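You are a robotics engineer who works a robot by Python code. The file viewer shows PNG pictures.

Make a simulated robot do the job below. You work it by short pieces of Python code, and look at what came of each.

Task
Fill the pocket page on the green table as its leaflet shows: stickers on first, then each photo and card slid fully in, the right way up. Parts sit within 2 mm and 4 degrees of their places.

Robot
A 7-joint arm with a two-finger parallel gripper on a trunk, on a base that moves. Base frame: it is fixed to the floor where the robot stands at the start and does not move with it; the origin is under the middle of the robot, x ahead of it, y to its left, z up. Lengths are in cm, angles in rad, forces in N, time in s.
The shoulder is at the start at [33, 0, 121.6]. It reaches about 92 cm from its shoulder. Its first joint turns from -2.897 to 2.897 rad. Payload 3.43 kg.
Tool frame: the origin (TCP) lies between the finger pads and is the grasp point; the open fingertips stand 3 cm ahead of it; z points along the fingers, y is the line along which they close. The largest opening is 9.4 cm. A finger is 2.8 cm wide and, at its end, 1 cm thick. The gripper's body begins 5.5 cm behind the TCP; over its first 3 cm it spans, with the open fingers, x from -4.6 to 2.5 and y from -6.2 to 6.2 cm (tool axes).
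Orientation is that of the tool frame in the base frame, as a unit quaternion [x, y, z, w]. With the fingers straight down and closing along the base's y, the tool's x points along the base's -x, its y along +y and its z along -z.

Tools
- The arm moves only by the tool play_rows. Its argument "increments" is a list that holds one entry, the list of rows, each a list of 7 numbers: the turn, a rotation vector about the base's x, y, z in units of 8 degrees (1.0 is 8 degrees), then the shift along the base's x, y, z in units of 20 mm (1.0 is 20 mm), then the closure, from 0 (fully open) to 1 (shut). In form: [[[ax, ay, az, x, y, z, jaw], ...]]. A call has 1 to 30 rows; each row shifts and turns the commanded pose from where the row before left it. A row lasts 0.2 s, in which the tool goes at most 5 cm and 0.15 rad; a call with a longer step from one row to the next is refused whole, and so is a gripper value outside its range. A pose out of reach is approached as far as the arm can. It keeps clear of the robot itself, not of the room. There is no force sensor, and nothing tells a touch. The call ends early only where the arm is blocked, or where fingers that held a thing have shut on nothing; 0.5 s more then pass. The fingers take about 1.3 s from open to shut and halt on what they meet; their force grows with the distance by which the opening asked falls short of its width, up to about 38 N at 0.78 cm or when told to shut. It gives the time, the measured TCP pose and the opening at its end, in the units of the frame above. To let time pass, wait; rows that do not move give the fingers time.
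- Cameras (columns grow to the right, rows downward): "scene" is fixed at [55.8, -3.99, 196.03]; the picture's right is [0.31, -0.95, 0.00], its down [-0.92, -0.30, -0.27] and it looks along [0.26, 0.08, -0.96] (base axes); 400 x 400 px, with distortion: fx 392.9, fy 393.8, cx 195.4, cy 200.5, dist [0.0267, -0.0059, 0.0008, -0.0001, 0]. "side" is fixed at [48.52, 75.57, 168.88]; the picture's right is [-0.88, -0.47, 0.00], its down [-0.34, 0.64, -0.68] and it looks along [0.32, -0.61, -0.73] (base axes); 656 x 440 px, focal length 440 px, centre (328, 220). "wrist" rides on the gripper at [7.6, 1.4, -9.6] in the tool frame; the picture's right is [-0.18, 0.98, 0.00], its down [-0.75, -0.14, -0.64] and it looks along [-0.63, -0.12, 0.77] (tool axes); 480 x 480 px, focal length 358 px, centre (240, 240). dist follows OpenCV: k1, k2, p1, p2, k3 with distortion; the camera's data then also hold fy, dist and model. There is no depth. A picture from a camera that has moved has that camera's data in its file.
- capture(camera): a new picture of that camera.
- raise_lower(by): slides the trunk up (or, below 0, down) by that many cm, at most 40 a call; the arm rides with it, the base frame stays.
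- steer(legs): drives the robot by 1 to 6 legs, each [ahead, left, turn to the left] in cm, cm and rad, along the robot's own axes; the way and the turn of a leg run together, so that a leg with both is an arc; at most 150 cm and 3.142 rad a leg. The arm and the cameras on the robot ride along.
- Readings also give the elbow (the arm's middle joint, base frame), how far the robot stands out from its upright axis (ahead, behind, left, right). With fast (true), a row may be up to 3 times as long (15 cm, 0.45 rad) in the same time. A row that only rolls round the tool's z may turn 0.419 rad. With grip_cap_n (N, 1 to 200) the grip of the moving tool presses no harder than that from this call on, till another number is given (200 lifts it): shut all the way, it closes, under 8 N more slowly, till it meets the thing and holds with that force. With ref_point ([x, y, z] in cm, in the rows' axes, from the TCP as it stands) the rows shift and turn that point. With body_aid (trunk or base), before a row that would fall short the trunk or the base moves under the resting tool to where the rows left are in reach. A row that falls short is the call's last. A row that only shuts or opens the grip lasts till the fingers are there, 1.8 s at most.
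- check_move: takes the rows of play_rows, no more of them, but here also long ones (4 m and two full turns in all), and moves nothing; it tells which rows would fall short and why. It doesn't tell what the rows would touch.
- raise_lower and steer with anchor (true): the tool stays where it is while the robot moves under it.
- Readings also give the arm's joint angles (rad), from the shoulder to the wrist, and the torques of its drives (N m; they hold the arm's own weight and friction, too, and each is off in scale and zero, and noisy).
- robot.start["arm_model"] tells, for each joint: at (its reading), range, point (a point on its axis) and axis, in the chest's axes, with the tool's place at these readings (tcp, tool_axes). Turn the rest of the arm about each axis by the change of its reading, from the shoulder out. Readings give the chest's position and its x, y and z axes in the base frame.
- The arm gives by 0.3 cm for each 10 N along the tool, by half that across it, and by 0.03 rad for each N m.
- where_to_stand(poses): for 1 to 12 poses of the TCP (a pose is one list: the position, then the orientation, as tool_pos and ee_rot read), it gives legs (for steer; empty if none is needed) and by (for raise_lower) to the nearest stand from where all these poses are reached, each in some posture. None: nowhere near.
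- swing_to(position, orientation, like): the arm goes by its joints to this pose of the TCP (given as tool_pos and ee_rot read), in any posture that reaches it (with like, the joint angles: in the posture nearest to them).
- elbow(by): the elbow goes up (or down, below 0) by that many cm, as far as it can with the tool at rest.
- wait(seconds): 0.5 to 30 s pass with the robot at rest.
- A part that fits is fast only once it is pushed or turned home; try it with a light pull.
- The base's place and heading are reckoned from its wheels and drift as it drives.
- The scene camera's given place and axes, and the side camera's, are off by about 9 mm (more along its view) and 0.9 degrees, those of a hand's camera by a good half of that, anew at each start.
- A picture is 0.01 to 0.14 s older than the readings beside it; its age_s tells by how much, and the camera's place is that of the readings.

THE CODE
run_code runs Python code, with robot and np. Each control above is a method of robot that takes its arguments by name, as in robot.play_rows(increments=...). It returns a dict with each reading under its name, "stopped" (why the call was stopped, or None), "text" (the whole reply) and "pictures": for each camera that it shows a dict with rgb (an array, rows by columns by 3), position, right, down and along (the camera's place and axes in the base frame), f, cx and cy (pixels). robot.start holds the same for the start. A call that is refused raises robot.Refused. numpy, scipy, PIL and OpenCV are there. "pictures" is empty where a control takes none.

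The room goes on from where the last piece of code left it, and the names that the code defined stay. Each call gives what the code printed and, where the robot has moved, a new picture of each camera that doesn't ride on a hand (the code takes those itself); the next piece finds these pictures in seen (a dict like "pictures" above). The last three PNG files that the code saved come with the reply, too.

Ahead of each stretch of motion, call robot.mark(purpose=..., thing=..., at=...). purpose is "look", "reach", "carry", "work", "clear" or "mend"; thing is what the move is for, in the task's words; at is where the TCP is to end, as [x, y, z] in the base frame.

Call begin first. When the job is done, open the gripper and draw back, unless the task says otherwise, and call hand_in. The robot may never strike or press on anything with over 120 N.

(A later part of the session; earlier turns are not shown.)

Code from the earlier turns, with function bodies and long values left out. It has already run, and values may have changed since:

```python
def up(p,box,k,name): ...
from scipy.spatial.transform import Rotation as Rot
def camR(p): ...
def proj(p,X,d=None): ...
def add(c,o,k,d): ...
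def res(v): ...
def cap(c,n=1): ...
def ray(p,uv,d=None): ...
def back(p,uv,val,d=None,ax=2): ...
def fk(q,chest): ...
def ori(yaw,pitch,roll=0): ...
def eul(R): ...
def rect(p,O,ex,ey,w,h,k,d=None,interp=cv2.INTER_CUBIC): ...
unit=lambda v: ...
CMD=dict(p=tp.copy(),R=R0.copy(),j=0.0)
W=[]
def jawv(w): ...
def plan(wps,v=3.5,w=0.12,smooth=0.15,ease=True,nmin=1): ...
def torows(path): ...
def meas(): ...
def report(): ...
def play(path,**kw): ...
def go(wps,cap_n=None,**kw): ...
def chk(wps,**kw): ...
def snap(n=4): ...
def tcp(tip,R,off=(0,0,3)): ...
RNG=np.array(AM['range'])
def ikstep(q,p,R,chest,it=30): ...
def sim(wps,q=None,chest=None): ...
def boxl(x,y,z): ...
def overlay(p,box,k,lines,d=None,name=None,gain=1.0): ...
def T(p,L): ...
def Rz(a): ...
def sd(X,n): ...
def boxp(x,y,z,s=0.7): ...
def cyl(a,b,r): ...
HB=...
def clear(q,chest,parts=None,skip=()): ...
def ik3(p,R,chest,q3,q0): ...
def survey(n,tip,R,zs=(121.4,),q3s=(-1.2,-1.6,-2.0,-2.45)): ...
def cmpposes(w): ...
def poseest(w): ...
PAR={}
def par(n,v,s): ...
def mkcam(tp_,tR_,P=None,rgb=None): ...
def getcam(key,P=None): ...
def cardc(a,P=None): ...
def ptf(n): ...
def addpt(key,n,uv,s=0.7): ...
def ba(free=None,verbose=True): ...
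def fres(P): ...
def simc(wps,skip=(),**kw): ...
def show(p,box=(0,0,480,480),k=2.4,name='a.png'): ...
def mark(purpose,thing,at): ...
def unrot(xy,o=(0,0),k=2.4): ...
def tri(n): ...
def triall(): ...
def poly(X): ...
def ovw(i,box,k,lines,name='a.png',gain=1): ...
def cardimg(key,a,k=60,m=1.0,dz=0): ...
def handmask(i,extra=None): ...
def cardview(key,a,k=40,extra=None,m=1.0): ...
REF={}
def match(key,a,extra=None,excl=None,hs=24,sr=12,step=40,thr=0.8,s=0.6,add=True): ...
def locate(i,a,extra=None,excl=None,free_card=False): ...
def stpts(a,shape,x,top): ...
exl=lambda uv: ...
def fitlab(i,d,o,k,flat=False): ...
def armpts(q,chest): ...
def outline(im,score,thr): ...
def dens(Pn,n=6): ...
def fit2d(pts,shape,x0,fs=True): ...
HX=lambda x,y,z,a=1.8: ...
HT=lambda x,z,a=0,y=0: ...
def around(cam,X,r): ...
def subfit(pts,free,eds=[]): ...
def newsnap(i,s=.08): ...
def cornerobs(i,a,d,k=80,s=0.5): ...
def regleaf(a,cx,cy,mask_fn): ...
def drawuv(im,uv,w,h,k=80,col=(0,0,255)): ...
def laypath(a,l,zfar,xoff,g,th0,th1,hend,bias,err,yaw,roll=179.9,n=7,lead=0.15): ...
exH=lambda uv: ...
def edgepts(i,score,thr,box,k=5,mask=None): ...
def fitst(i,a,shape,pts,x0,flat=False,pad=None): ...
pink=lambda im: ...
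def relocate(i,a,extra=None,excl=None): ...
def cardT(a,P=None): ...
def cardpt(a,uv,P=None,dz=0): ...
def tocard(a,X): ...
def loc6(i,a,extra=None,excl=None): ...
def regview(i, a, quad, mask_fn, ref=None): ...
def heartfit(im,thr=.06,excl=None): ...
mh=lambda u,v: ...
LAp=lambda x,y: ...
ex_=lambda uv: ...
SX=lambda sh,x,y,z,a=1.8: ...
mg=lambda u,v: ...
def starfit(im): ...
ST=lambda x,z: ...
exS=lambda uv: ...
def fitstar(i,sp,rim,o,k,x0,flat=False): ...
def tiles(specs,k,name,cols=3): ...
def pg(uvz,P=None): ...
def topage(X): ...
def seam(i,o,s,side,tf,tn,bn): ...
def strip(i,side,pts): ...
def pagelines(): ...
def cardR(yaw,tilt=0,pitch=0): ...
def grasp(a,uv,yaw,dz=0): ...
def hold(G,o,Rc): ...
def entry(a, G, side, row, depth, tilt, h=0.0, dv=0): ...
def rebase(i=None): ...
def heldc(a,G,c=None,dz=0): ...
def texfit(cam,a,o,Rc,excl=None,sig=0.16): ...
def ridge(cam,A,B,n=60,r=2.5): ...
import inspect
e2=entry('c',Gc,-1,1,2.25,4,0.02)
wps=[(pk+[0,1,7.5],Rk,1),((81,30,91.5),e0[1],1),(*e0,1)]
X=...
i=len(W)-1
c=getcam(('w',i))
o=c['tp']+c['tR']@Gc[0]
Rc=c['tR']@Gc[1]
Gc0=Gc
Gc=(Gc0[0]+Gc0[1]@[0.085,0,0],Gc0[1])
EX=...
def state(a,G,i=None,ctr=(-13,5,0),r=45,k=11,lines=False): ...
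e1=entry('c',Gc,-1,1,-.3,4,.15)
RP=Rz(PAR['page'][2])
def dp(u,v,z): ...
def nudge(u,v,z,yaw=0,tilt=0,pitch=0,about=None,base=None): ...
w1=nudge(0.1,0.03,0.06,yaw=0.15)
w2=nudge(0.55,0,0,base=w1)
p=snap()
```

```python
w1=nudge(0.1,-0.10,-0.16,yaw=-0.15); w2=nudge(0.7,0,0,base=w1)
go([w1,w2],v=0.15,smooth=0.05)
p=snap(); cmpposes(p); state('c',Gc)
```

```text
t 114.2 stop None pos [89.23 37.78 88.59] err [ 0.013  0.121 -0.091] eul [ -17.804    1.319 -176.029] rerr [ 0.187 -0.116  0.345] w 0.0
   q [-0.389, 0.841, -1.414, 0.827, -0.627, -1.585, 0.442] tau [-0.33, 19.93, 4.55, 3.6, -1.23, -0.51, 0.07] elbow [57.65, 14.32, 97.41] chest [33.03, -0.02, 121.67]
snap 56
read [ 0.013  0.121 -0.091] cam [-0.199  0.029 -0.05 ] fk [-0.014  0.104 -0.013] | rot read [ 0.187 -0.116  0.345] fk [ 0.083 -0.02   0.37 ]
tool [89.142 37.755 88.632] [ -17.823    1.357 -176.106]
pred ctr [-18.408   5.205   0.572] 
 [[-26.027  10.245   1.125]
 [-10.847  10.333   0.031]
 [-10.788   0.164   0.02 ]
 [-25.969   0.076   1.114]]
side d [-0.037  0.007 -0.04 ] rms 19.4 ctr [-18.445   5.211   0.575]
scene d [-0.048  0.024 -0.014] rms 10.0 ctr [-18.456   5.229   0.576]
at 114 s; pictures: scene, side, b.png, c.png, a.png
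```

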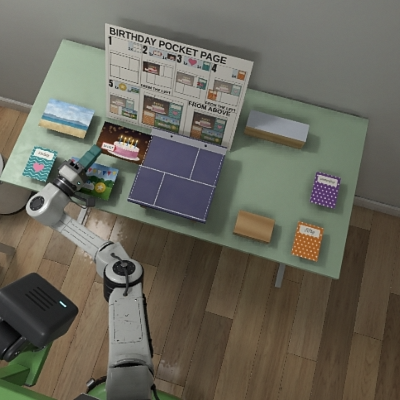

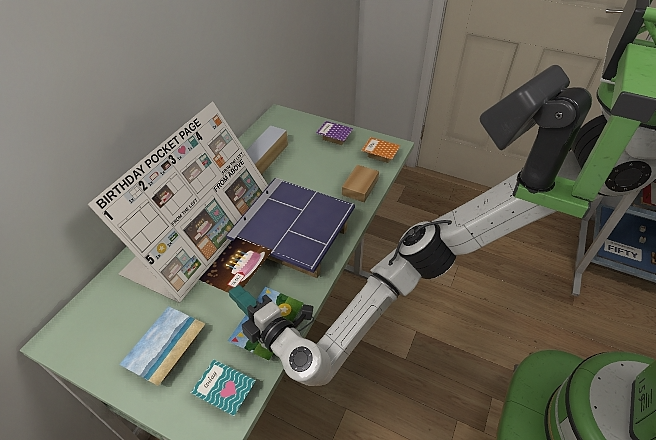

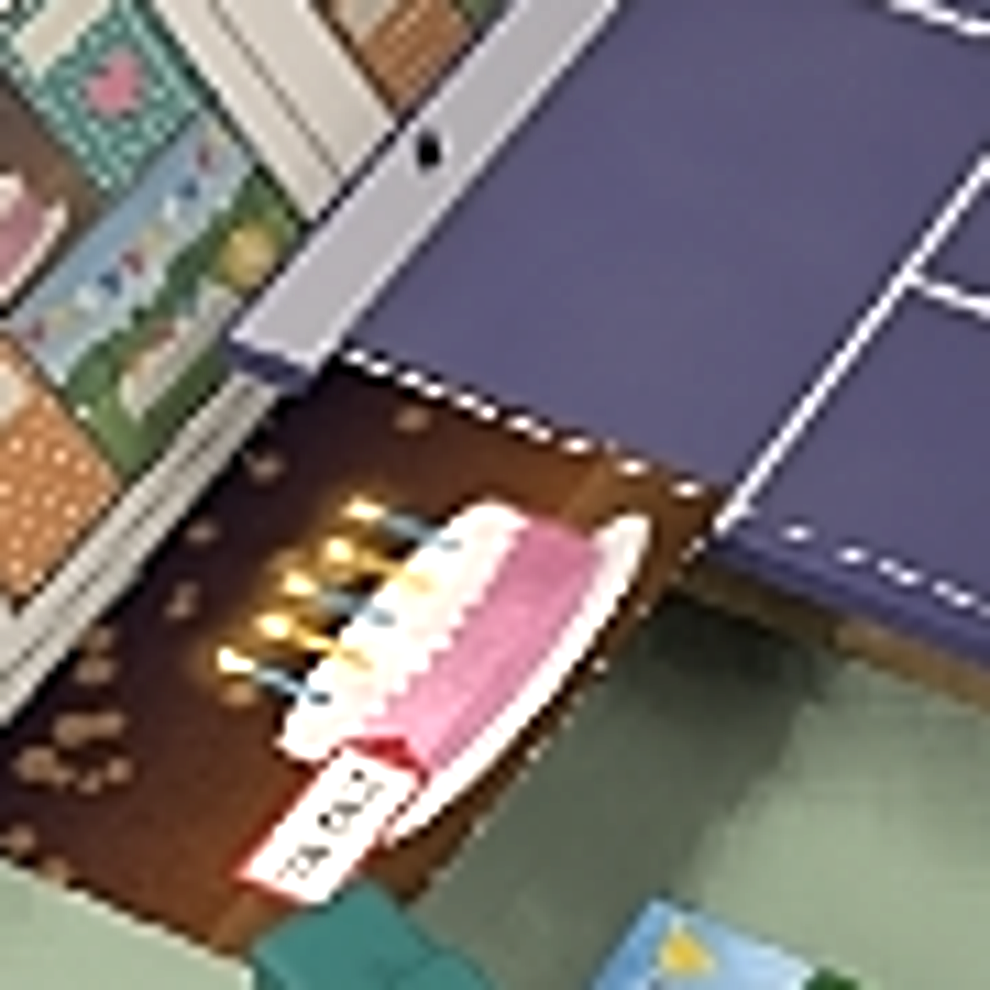

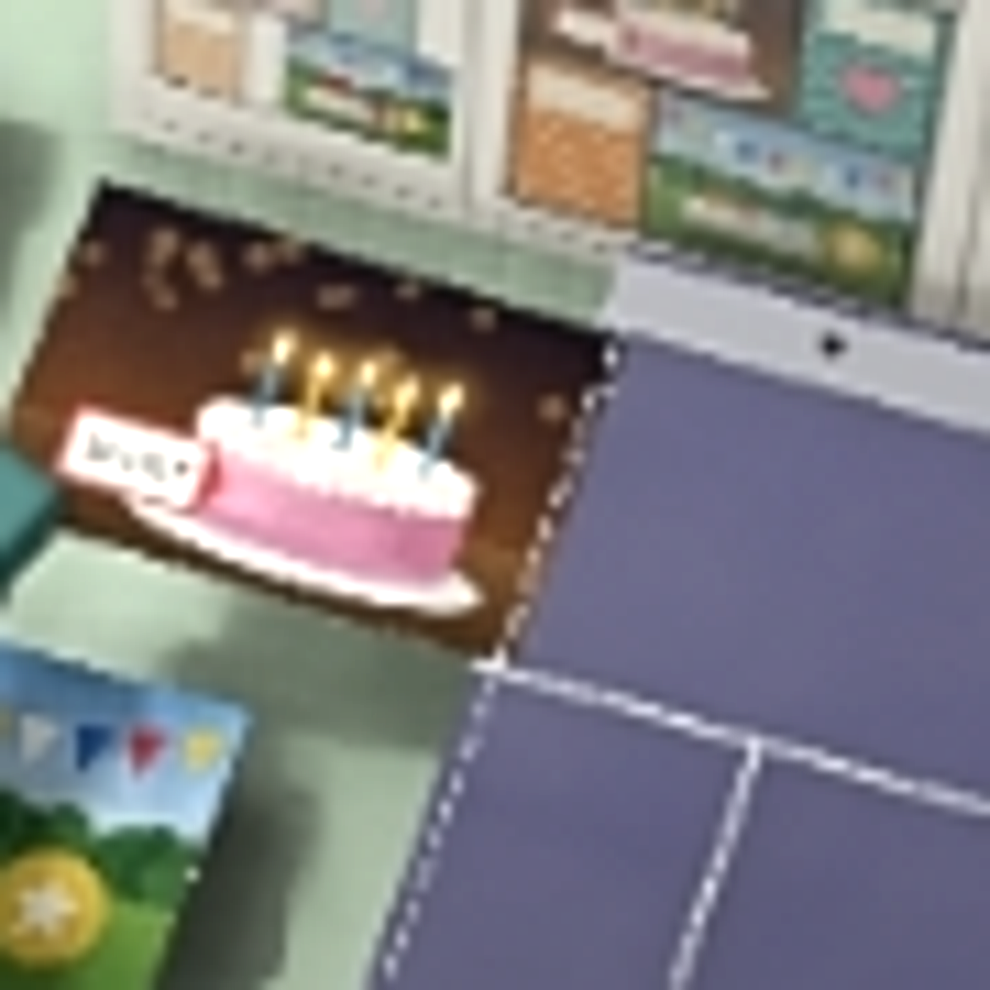

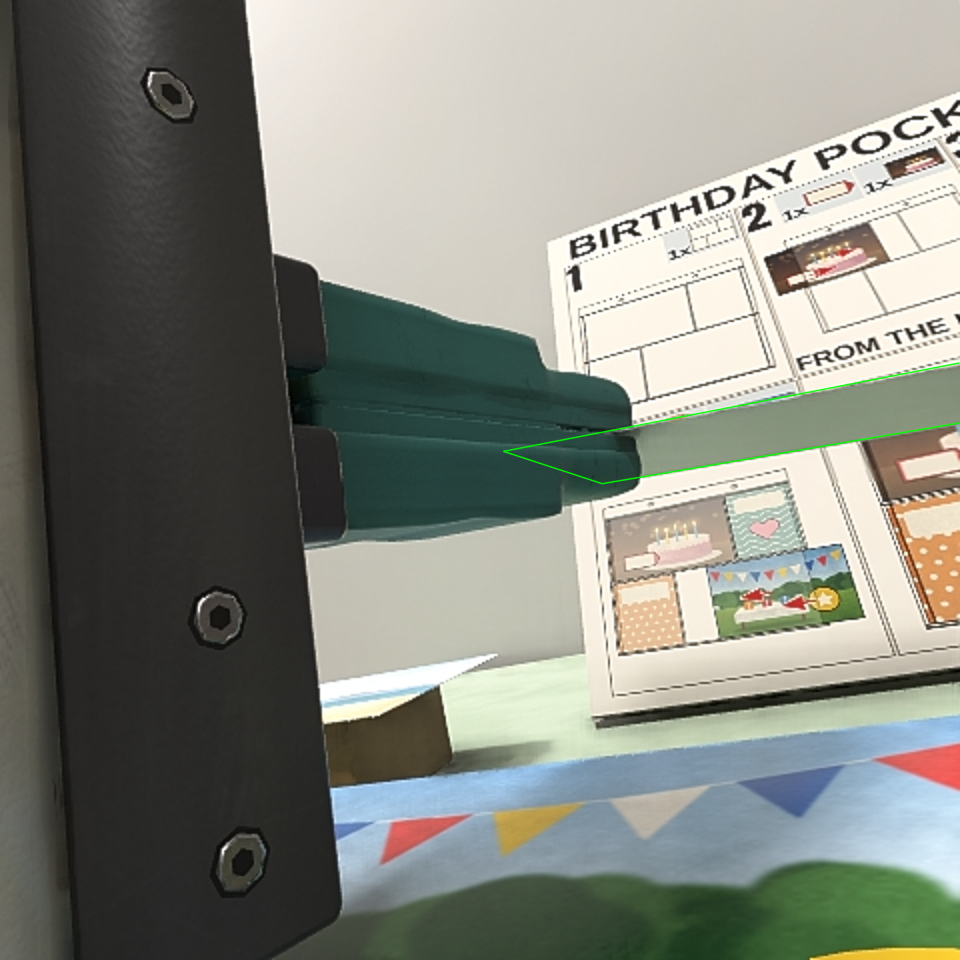

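```python
w1=nudge(1.4,0.03,0.0,yaw=-0.2,about=pg((-10.8,5.3,0))[0])
go([w1],v=0.3)
p=snap(); cmpposes(p); state('c',Gc)
print([(i,round(W[i]['w'],1)) for i in range(len(W)) if 'w' in W[i]])
```

```text
t 115.9 stop None pos [89.42 36.3  88.62] err [ 0.075  0.015 -0.061] eul [ -18.257    1.334 -176.037] rerr [ 0.183 -0.101  0.092] w 0.0
   q [-0.342, 0.826, -1.417, 0.873, -0.649, -1.593, 0.426] tau [-0.49, 20.61, 4.48, 3.43, -1.11, -0.4, 0.13] elbow [57.77, 12.75, 96.88] chest [33.02, -0.01, 121.67]
snap 57
read [ 0.075  0.015 -0.061] cam [-0.123  0.052 -0.043] fk [0.136 0.071 0.052] | rot read [ 0.183 -0.101  0.092] fk [ 0.172 -0.017 -0.034]
tool [89.368 36.337 88.667] [ -18.354    1.382 -176.074]
pred ctr [-16.923   5.314   0.601] 
 [[-24.494  10.425   1.157]
 [ -9.314  10.372   0.053]
 [ -9.351   0.202   0.044]
 [-24.531   0.255   1.149]]
side d [-0.102 -0.102  0.185] rms 24.2 ctr [-17.024   5.212   0.608]
scene d [-0.045 -0.074  0.143] rms 12.8 ctr [-16.968   5.24    0.604]
[(0, 9.4), (1, 9.4), (2, 9.4), (3, 4.0), (4, 1.7), (5, 0.4), (6, 0.0), (7, 0.0), (8, 0.0), (9, 0.0), (10, 0.6), (11, 0.6), (12, 1.0), (13, 1.0), (14, 1.0), (15, 1.6), (16, 1.6), (17, 1.9), (18, 1.3), (19, 1.3), (20, 1.3), (21, 0.0), (22, 0.0), (23, 1.5), (24, 1.5), (25, 0.5), (26, 0.0), (27, 0.0), (28, 0.0), (29, 0.0), (30, 1.3), (31, 1.4), (32, 1.3), (33, 0.9), (34, 1.3), (35, 1.6), (36, 1.6), (37, 1.6), (38, 1.3), (39, 1.3), (40, 1.6), (41, 1.6), (42, 1.6), (43, 0.5), (44, 0.0), (45, 0.0), (46, 0.0), (47, 1.9), (48, 1.9), (49, 1.9), (50, 1.9), (51, 0.0), (52, 0.0), (53, 0.0), (54, 0.0), (55, 0.0), (56, 0.0), (57, 0.0)]
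at 116 s; pictures: scene, side, b.png, c.png, a.png
```

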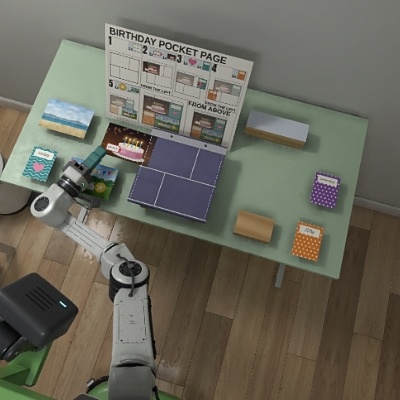

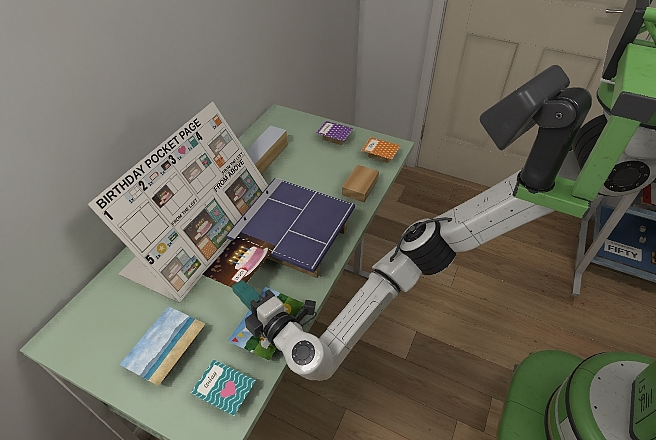

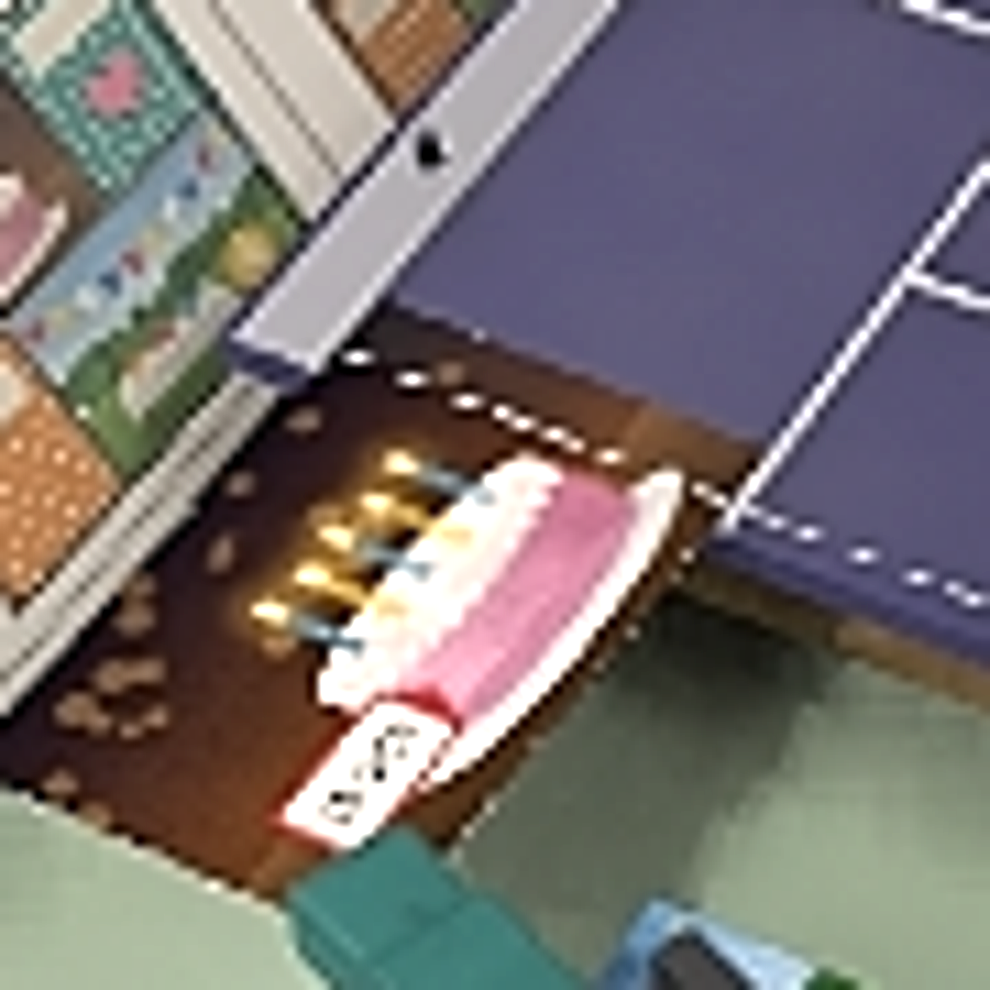

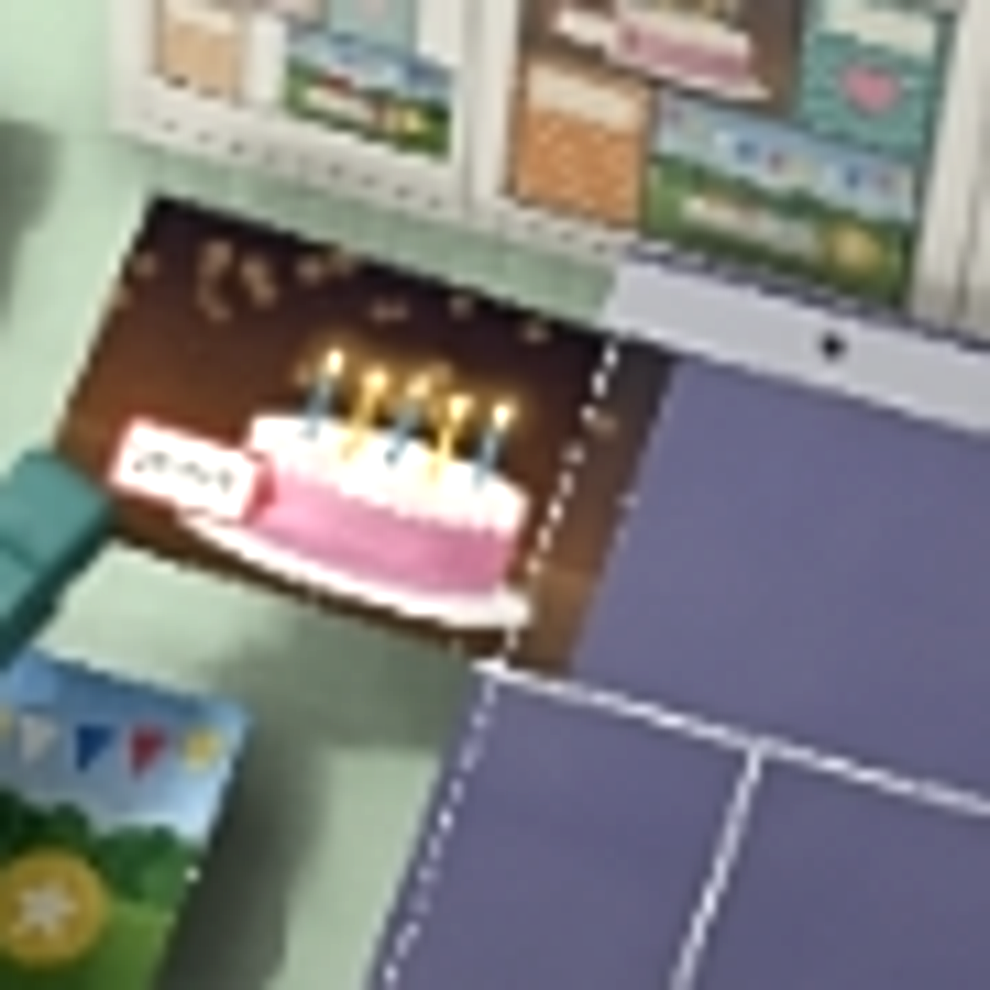

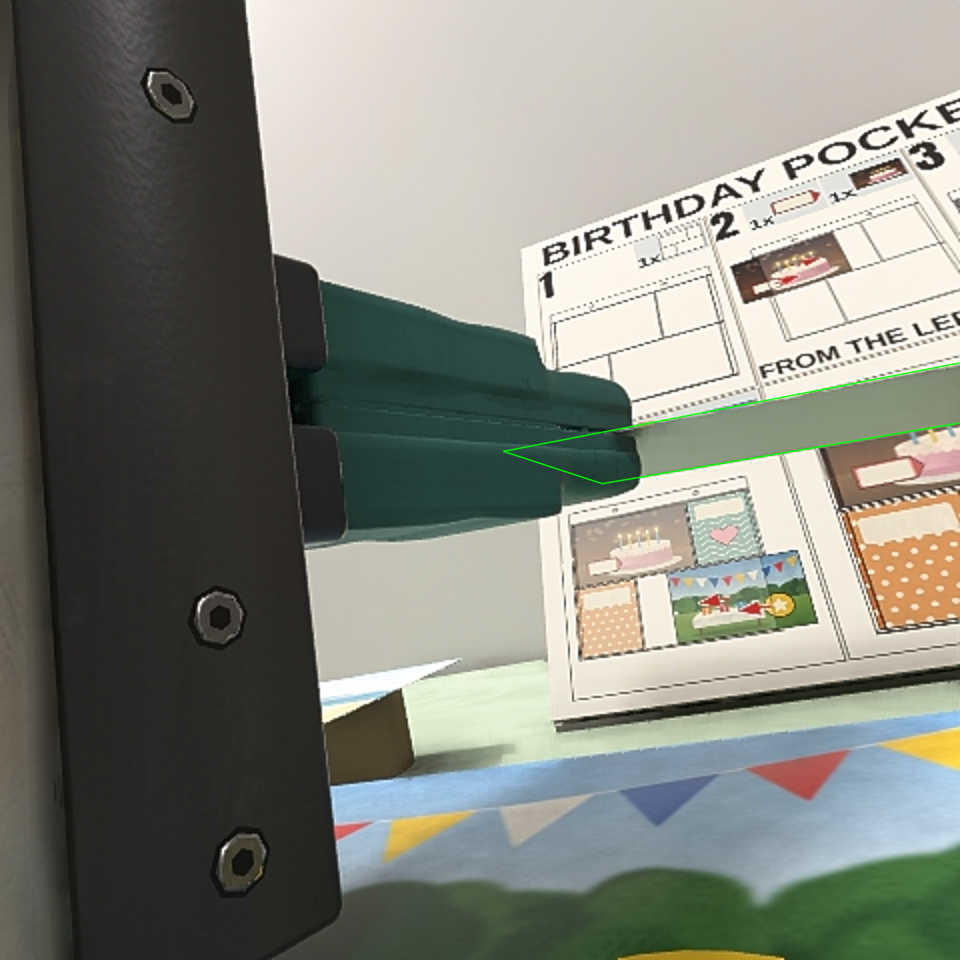

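```python
show(W[3],(230,130,350,300),7,'a.png'); show(W[47],(240,160,340,270),10,'b.png'); show(W[0],(130,40,370,420),3,'c.png')
print(RNG)
```

```text
[[-2.862  2.862]
 [-1.152  2.164]
 [-2.566  2.566]
 [ 0.035  2.566]
 [-2.862  2.862]
 [-2.007  2.007]
 [-3.002  3.002]]
at 116 s; pictures: a.png, b.png, c.png
```

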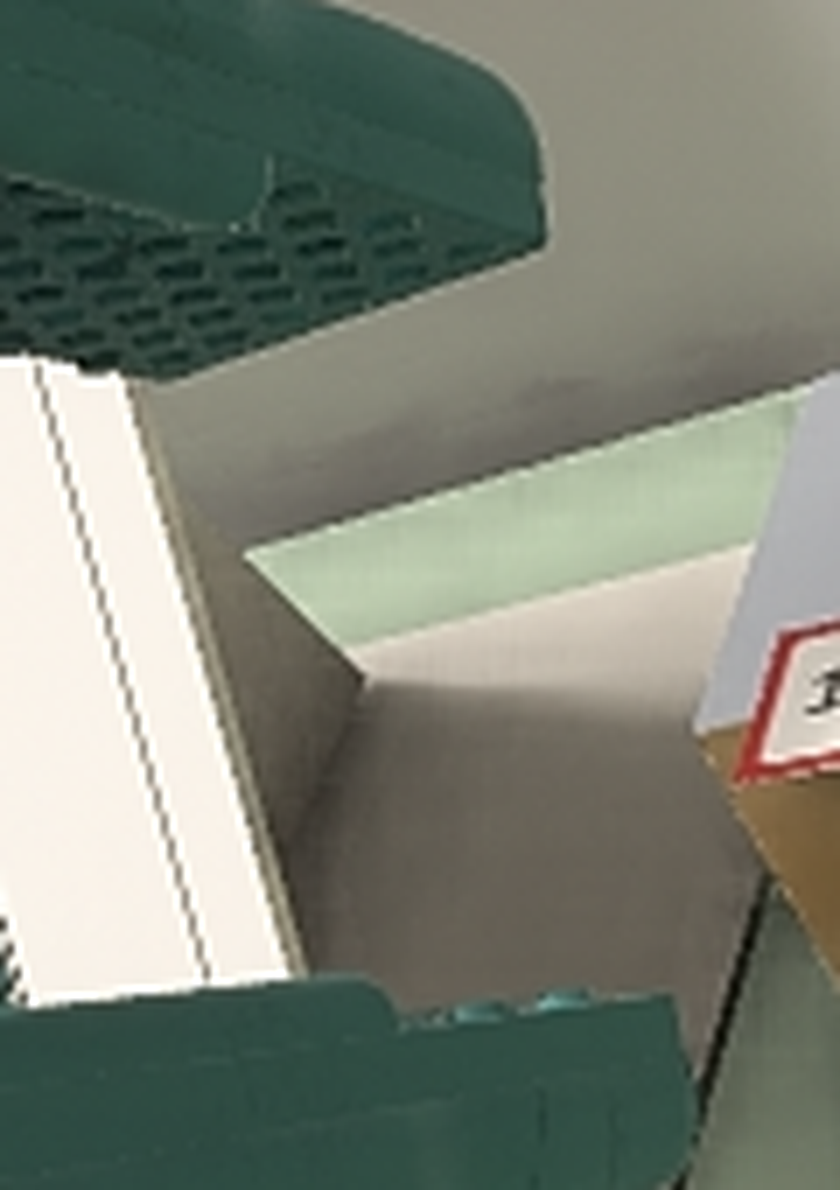

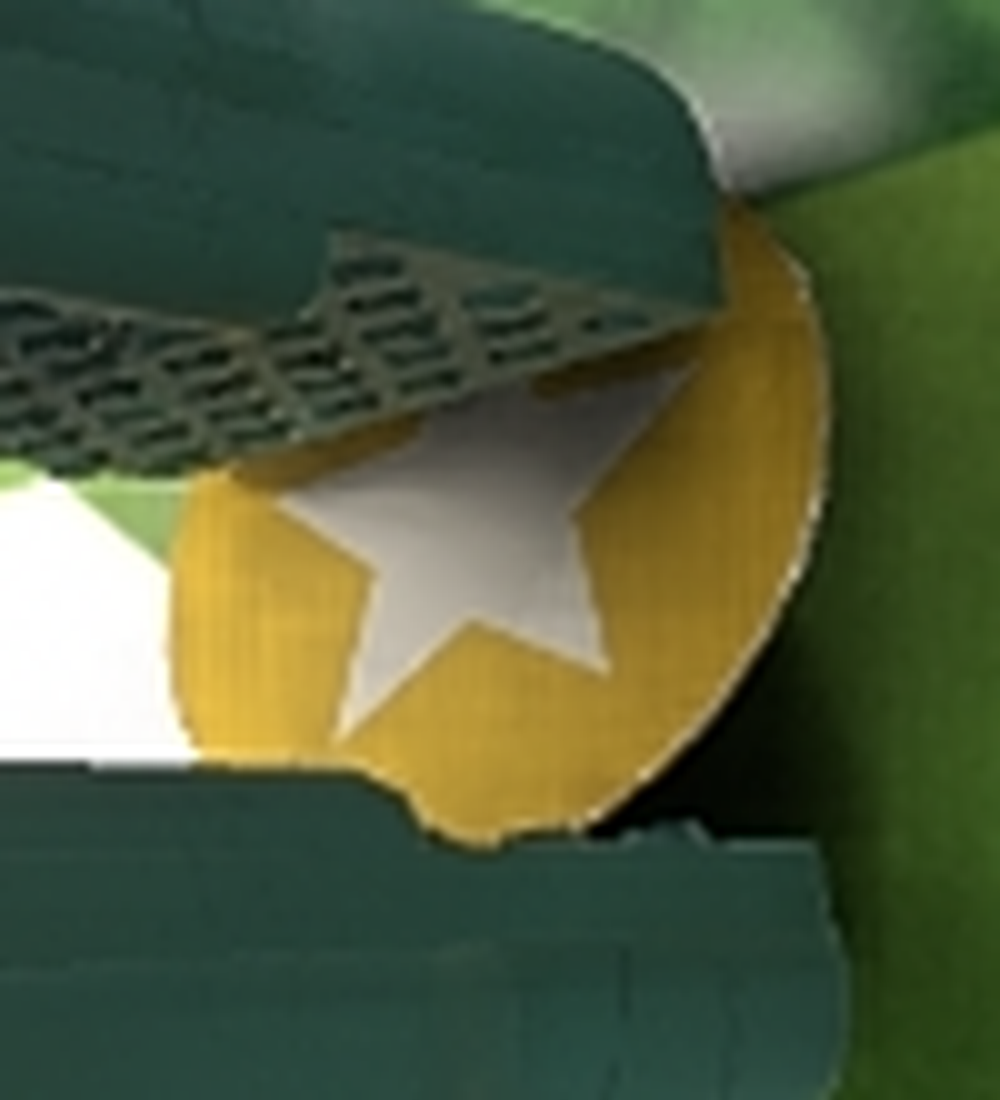

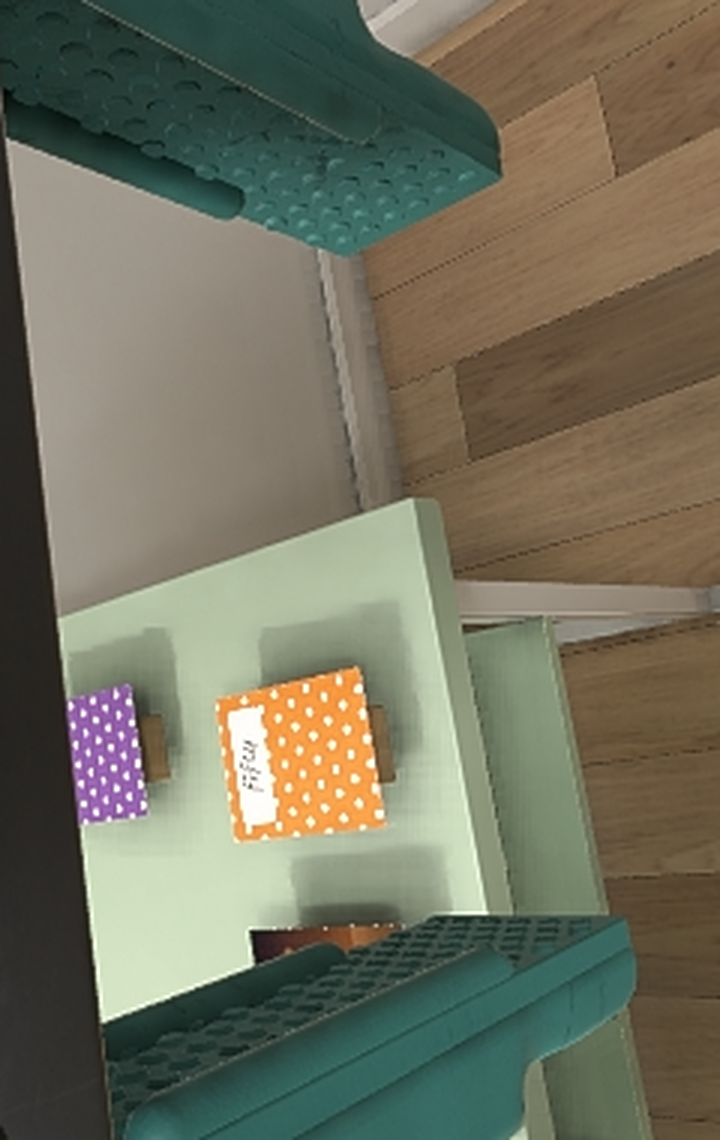

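```python
mark('clear','cake photo',CMD['p'])
go([(CMD['p'],CMD['R'],jawv(4.8))],nmin=7,ease=False)
p=snap(); cmpposes(p); state('c',Gc)
```

```text
t 119.3 stop None pos [89.41 36.3  88.58] err [ 0.065  0.015 -0.101] eul [ -18.43     1.595 -176.253] rerr [ 0.06   0.216 -0.075] w 4.79
   q [-0.342, 0.824, -1.417, 0.873, -0.649, -1.593, 0.424] tau [-0.44, 19.92, 4.91, 3.69, -1.2, -0.48, 0.05] elbow [57.77, 12.75, 96.88] chest [33.02, -0.02, 121.67]
snap 58
read [ 0.065  0.015 -0.101] cam [ 0.028 -0.028 -0.116] fk [ 0.074  0.049 -0.079] | rot read [ 0.06   0.216 -0.075] fk [ 0.025  0.127 -0.032]
tool [89.39  36.312 88.593] [ -18.393    1.556 -176.251]
pred ctr [-16.892   5.328   0.515] 
 [[-24.461  10.447   1.037]
 [ -9.28   10.38   -0.039]
 [ -9.322   0.21   -0.008]
 [-24.504   0.277   1.069]]
side d [-0.426 -0.581  4.666] rms 30.4 ctr [-17.319   4.749   0.547]
scene d [ 0.097 -0.375  2.556] rms 16.1 ctr [-16.797   4.952   0.509]
at 119 s; pictures: scene, side, b.png, c.png, a.png
```

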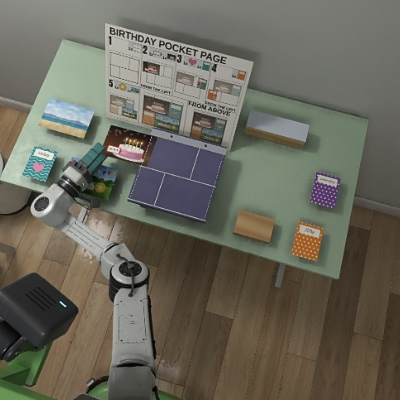

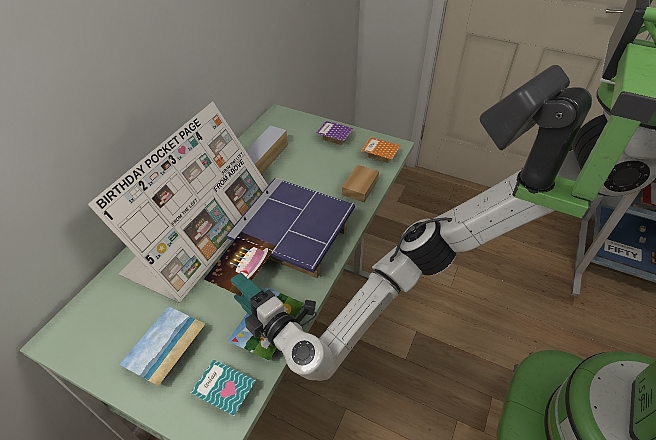

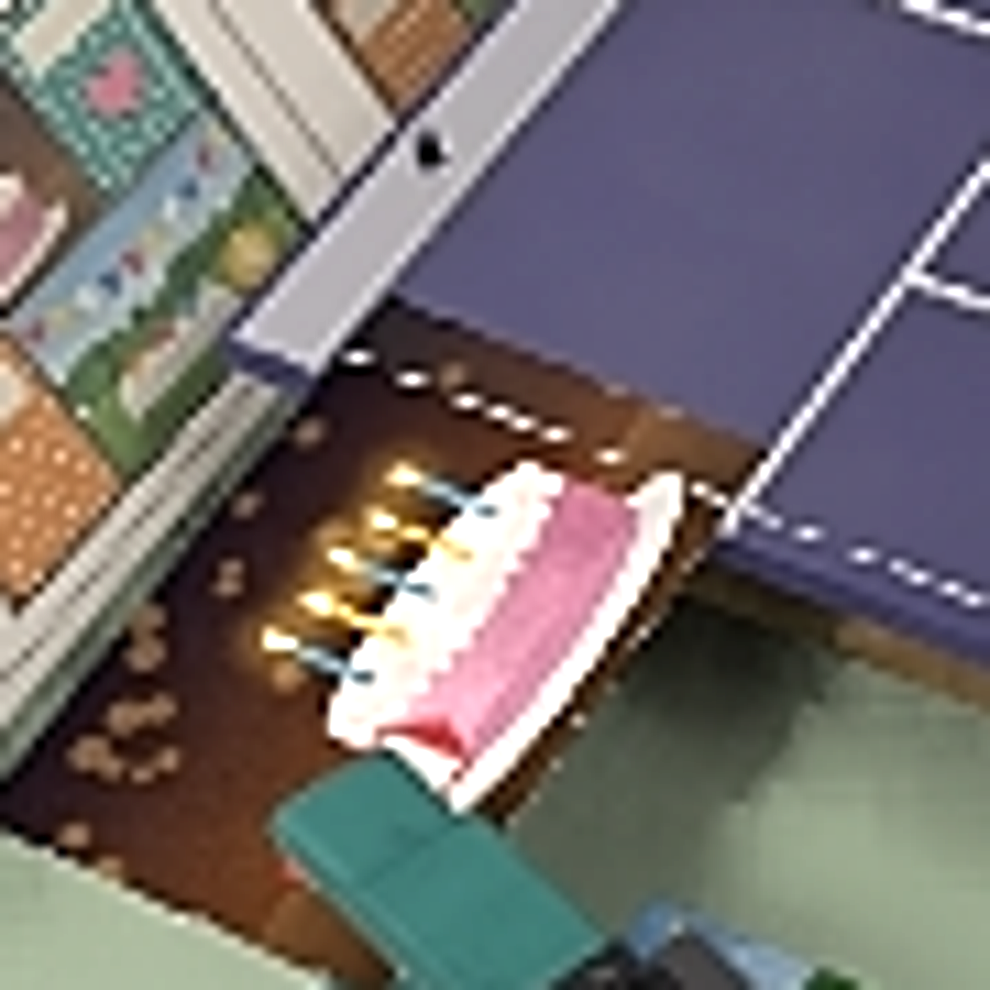

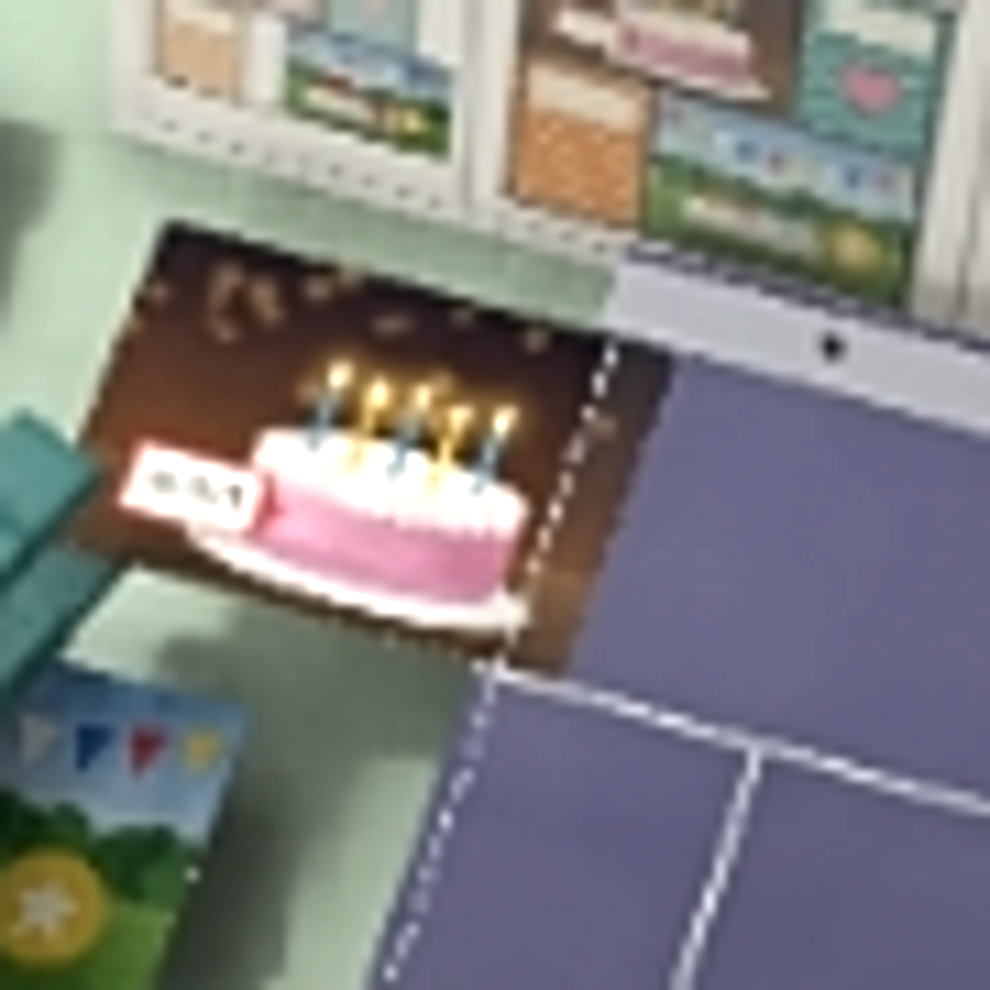

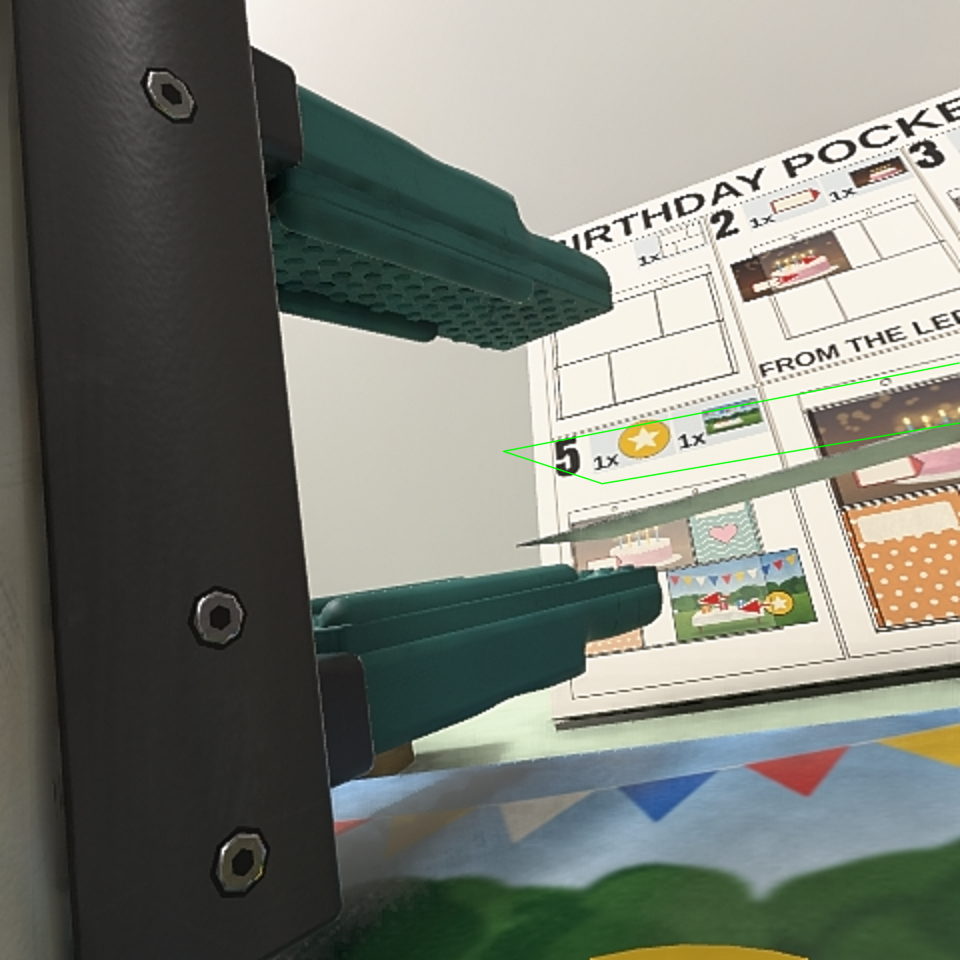

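```python
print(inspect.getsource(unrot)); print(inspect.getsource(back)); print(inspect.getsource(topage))
c=getcam(('w',58))
X=back(c,unrot([(517,545)],(0,0),2),pg((-24.55,0.15,0))[0,0],None,0); print(topage(X))
def inpocket(a,side,row,d,tilt=0,dv=0,yaw=0):
    # card resting on the board's edge, nose d inside, tail drooping by tilt deg
    Wp,S_=PAR['pgeo'][:2]; w=PAR['csz'][0 if a in 'cg' else 1]/2
    Rc=cardR(PAR['page'][2]+yaw,side*tilt); piv=pg((side*Wp,row*S_/2+dv,0.045))[0]
    return piv+Rc@[0,side*(d-w),0],Rc
def corners(a,o,Rc):
    w=PAR['csz'][0 if a in 'cg' else 1]/2; h=PAR['csz'][2]/2
    return np.array([(h,w,0),(h,-w,0),(-h,-w,0),(-h,w,0)])@Rc.T+o
def fitin(a,side,row,d,tilt=0,i=None,ex=None):
    i=len(W)-1 if i is None else i; w=PAR['csz'][0 if a in 'cg' else 1]/2
    o,Rc=inpocket(a,side,row,d,tilt); uf=side*(d-w-0.6)
    for kk in ('side','scene'):
        t=texfit(getcam((kk,i)),a,o,Rc,lambda u,v:(np.abs(u-uf)<0.45)|(ex(u,v,kk) if ex else False))
        print(kk,'depth',round(d-side*t[2][0],3),'dv',round(t[2][1],3),'yaw',round(t[2][2],2),'rms',round(t[3],1))
fitin('c',-1,1,2.45,2.6,ex=lambda u,v,k:(u<-2)&(v<0.5))
def pusher(side,u,v,z,width=4.8,pitch=35,al=15):
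    # (u,v,z): page coordinates of the lowest point of the lower finger's leading side
    R=RP@Rot.from_euler('x',-side*al,degrees=True).as_matrix()@ori(0,pitch,180)
    r=0.45; off=np.array([-side*1.38,width/2+1.05-r+r*np.cos(np.radians(pitch)),3-r+r*np.sin(np.radians(pitch))])
    return pg((u,v,z))[0]-R@off,R,jawv(width)
print(pusher(-1,-25.5,5.0,-1.6))
```

```text
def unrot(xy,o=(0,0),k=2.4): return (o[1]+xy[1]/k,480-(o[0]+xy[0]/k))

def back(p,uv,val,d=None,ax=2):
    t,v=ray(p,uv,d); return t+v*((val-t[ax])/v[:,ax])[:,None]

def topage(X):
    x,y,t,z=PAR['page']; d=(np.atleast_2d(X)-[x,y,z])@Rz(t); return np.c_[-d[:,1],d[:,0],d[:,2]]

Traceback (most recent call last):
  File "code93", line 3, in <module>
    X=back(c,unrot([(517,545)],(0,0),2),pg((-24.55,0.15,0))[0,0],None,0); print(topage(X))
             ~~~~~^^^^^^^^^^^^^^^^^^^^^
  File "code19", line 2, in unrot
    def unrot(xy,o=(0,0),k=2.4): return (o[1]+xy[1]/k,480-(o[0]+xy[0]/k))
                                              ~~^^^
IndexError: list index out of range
at 119 s; pictures: none, as the robot has not moved
```

```python
X=back(c,unrot((517,545),(0,0),2),pg((-24.55,0.15,0))[0,0],None,0); print(topage(X))
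def inpocket(a,side,row,d,tilt=0,dv=0,yaw=0):
    # card resting on the board's edge, nose d inside, tail drooping by tilt deg
    Wp,S_=PAR['pgeo'][:2]; w=PAR['csz'][0 if a in 'cg' else 1]/2
    Rc=cardR(PAR['page'][2]+yaw,side*tilt); piv=pg((side*Wp,row*S_/2+dv,0.045))[0]
    return piv+Rc@[0,side*(d-w),0],Rc
def corners(a,o,Rc):
    w=PAR['csz'][0 if a in 'cg' else 1]/2; h=PAR['csz'][2]/2
    return np.array([(h,w,0),(h,-w,0),(-h,-w,0),(-h,w,0)])@Rc.T+o
def fitin(a,side,row,d,tilt=0,i=None,ex=None):
    i=len(W)-1 if i is None else i; w=PAR['csz'][0 if a in 'cg' else 1]/2
    o,Rc=inpocket(a,side,row,d,tilt); uf=side*(d-w-0.6)
    for kk in ('side','scene'):
        t=texfit(getcam((kk,i)),a,o,Rc,lambda u,v:(np.abs(u-uf)<0.45)|(ex(u,v,kk) if ex else False))
        print(kk,'depth',round(d-side*t[2][0],3),'dv',round(t[2][1],3),'yaw',round(t[2][2],2),'rms',round(t[3],1))
fitin('c',-1,1,2.45,2.6,ex=lambda u,v,k:(u<-2)&(v<0.5))
print(topage(corners('c',*inpocket('c',-1,1,2.45,2.6))))
def foff(side,width=4.8,pitch=35):
    r=0.45; return np.array([-side*1.38,width/2+1.05-r+r*np.cos(np.radians(pitch)),3-r+r*np.sin(np.radians(pitch))])
def pusher(side,u,v,z,width=4.8,pitch=35,al=15):
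    # (u,v,z): page coordinates of the lowest point of the lower finger's leading side
    R=RP@Rot.from_euler('x',-side*al,degrees=True).as_matrix()@ori(0,pitch,180)
    return pg((u,v,z))[0]-R@foff(side,width,pitch),R,jawv(width)
s0=pusher(-1,-25.5,5.6,-1.5); print(s0[0],eul(s0[1]))
w1=nudge(-3.8,-0.5,0.6)
wps=[w1,s0]
simc(wps); simc(wps+[pusher(-1,-11.9,5.6,-0.3)]); sim(wps+[pusher(-1,-11.9,5.6,-0.3)])
def fingpts(width):
    return np.vstack([boxp((-1.4,1.4),sorted((s*width/2,s*(width/2+1.05))),(0,3),0.3) for s in (-1,1)]+[boxp((-1.4,1.4),sorted((s*width/2,s*(width/2+1.6))),(-5.5,0.1),0.3) for s in (-1,1)])
def cardclear(wps,a,o,Rc,**kw):
    w=PAR['csz'][0 if a in 'cg' else 1]/2; out=[]
    for p_,R_,j in plan(wps,**kw):
        X=p_+np.vstack([fingpts(9.4*(1-j))]+list(HB.values()))@R_.T; q=np.abs((X-o)@Rc)-[5.085,w,0.03]
        out.append(round(float((np.linalg.norm(np.maximum(q,0),axis=1)).min()),2))
    print(out)
cardclear(wps,'c',*inpocket('c',-1,1,2.45,2.6),v=1.6)
```

```text
[[-24.593   0.151  -0.715]]
side depth 2.348 dv -0.136 yaw -0.23 rms 22.0
scene depth 2.431 dv -0.084 yaw -0.38 rms 8.5
[[-24.586  10.388  -0.534]
 [ -9.381  10.388   0.156]
 [ -9.381   0.218   0.156]
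 [-24.586   0.218  -0.534]]
[95.753 37.741 90.625] [  12.142   33.644 -161.887]
rows 10 qend [-0.08  0.85 -1.24  1.28 -0.09 -1.14 -0.06] margin 0.41 [(0.5, ('body', 'garden')), (1.4, ('cam', 'garden')), (1.8, ('flange', 'garden')), (3.0, ('box', 'garden')), (3.9, ('capp', 'table'))]
rows 14 qend [ 0.3   0.72 -1.29  1.61 -0.06 -1.15 -0.3 ] margin 0.41 [(0.5, ('body', 'garden')), (1.5, ('cam', 'garden')), (1.8, ('flange', 'garden')), (2.6, ('body', 'page')), (2.7, ('cam', 'page'))]
[88.721 40.067 89.281] [ -18.    1. -176.] q [-0.49  0.88 -1.39  0.73 -0.58 -1.58  0.46] elb [56.8 16.8 98.5] wr [69.3 46.5 89.8] a6 [0.14 0.36 0.92] 
[95.753 37.741 90.625] [  12.   34. -162.] q [-0.08  0.85 -1.25  1.28 -0.09 -1.14 -0.06] elb [61.4  5.7 98.2] wr [ 79.1  34.2 102. ] a6 [ 0.58 -0.25  0.78] 
[96.196 24.148 91.825] [  12.   34. -162.] q [ 0.31  0.73 -1.29  1.61 -0.06 -1.15 -0.3 ] elb [58.3 -4.2 94.6] wr [ 79.5  20.6 103.2] a6 [ 0.56 -0.47  0.68] 
[0.65, 0.54, 0.7, 1.23, 1.37, 1.28, 1.18, 1.01, 0.82, 0.67, 0.6]
at 119 s; pictures: none, as the robot has not moved
```

```python
s0=pusher(-1,-25.6,5.7,-1.7)
rebase(); w1=nudge(-3.8,-0.5,0.45)
mark('reach','cake photo',s0[0])
go([w1,s0],v=1.8,smooth=0.1)
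p=snap(); cmpposes(p)
def pstate(side,a,row,d,tilt=0,box=(0,0,480,480),k=2,width=4.8,ctr=None,lines=True,gain=1.0):
    i=len(W)-1; c=getcam(('w',i)); f=c['tp']+c['tR']@foff(side,width); print('finger',topage(f)[0],eul(c['tR']))
    ovw(i,box,k,[(poly(corners(a,*inpocket(a,side,row,d,tilt))),(0,255,0))] if lines else [],'a.png',gain)
    for kk,n in (('side','b.png'),('scene','c.png')):
        cm=getcam((kk,i)); overlay(cm,around(cm,pg(ctr or (side*11,row*5,0)),50),9,[],name=n,gain=1.3)
pstate(-1,'c',1,2.42,3.4); fitin('c',-1,1,2.42,3.4,ex=lambda u,v,k:(u<-1)&(k=='side'))
```

```text
t 122.4 stop None pos [95.93 37.77 90.35] err [ 0.081 -0.074 -0.075] eul [  11.78    33.387 -162.049] rerr [-0.079 -0.279 -0.273] w 4.79
   q [-0.079, 0.855, -1.251, 1.274, -0.098, -1.133, -0.047] tau [-0.3, 19.62, 6.55, 5.32, -1.62, 0.41, 0.15] elbow [61.45, 5.88, 98.12] chest [33.03, -0.02, 121.62]
snap 59
read [ 0.081 -0.074 -0.075] cam [-0.141 -0.21  -0.14 ] fk [-0.015 -0.036  0.058] | rot read [-0.079 -0.279 -0.273] fk [ 0.019 -0.289 -0.249]
finger [-25.502   5.684  -1.739] [  11.818   33.365 -162.001]
side depth 2.261 dv 0.005 yaw -2.06 rms 45.3
scene depth 2.409 dv -0.061 yaw -0.61 rms 10.4
at 122 s; pictures: scene, side, a.png, b.png, c.png
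```

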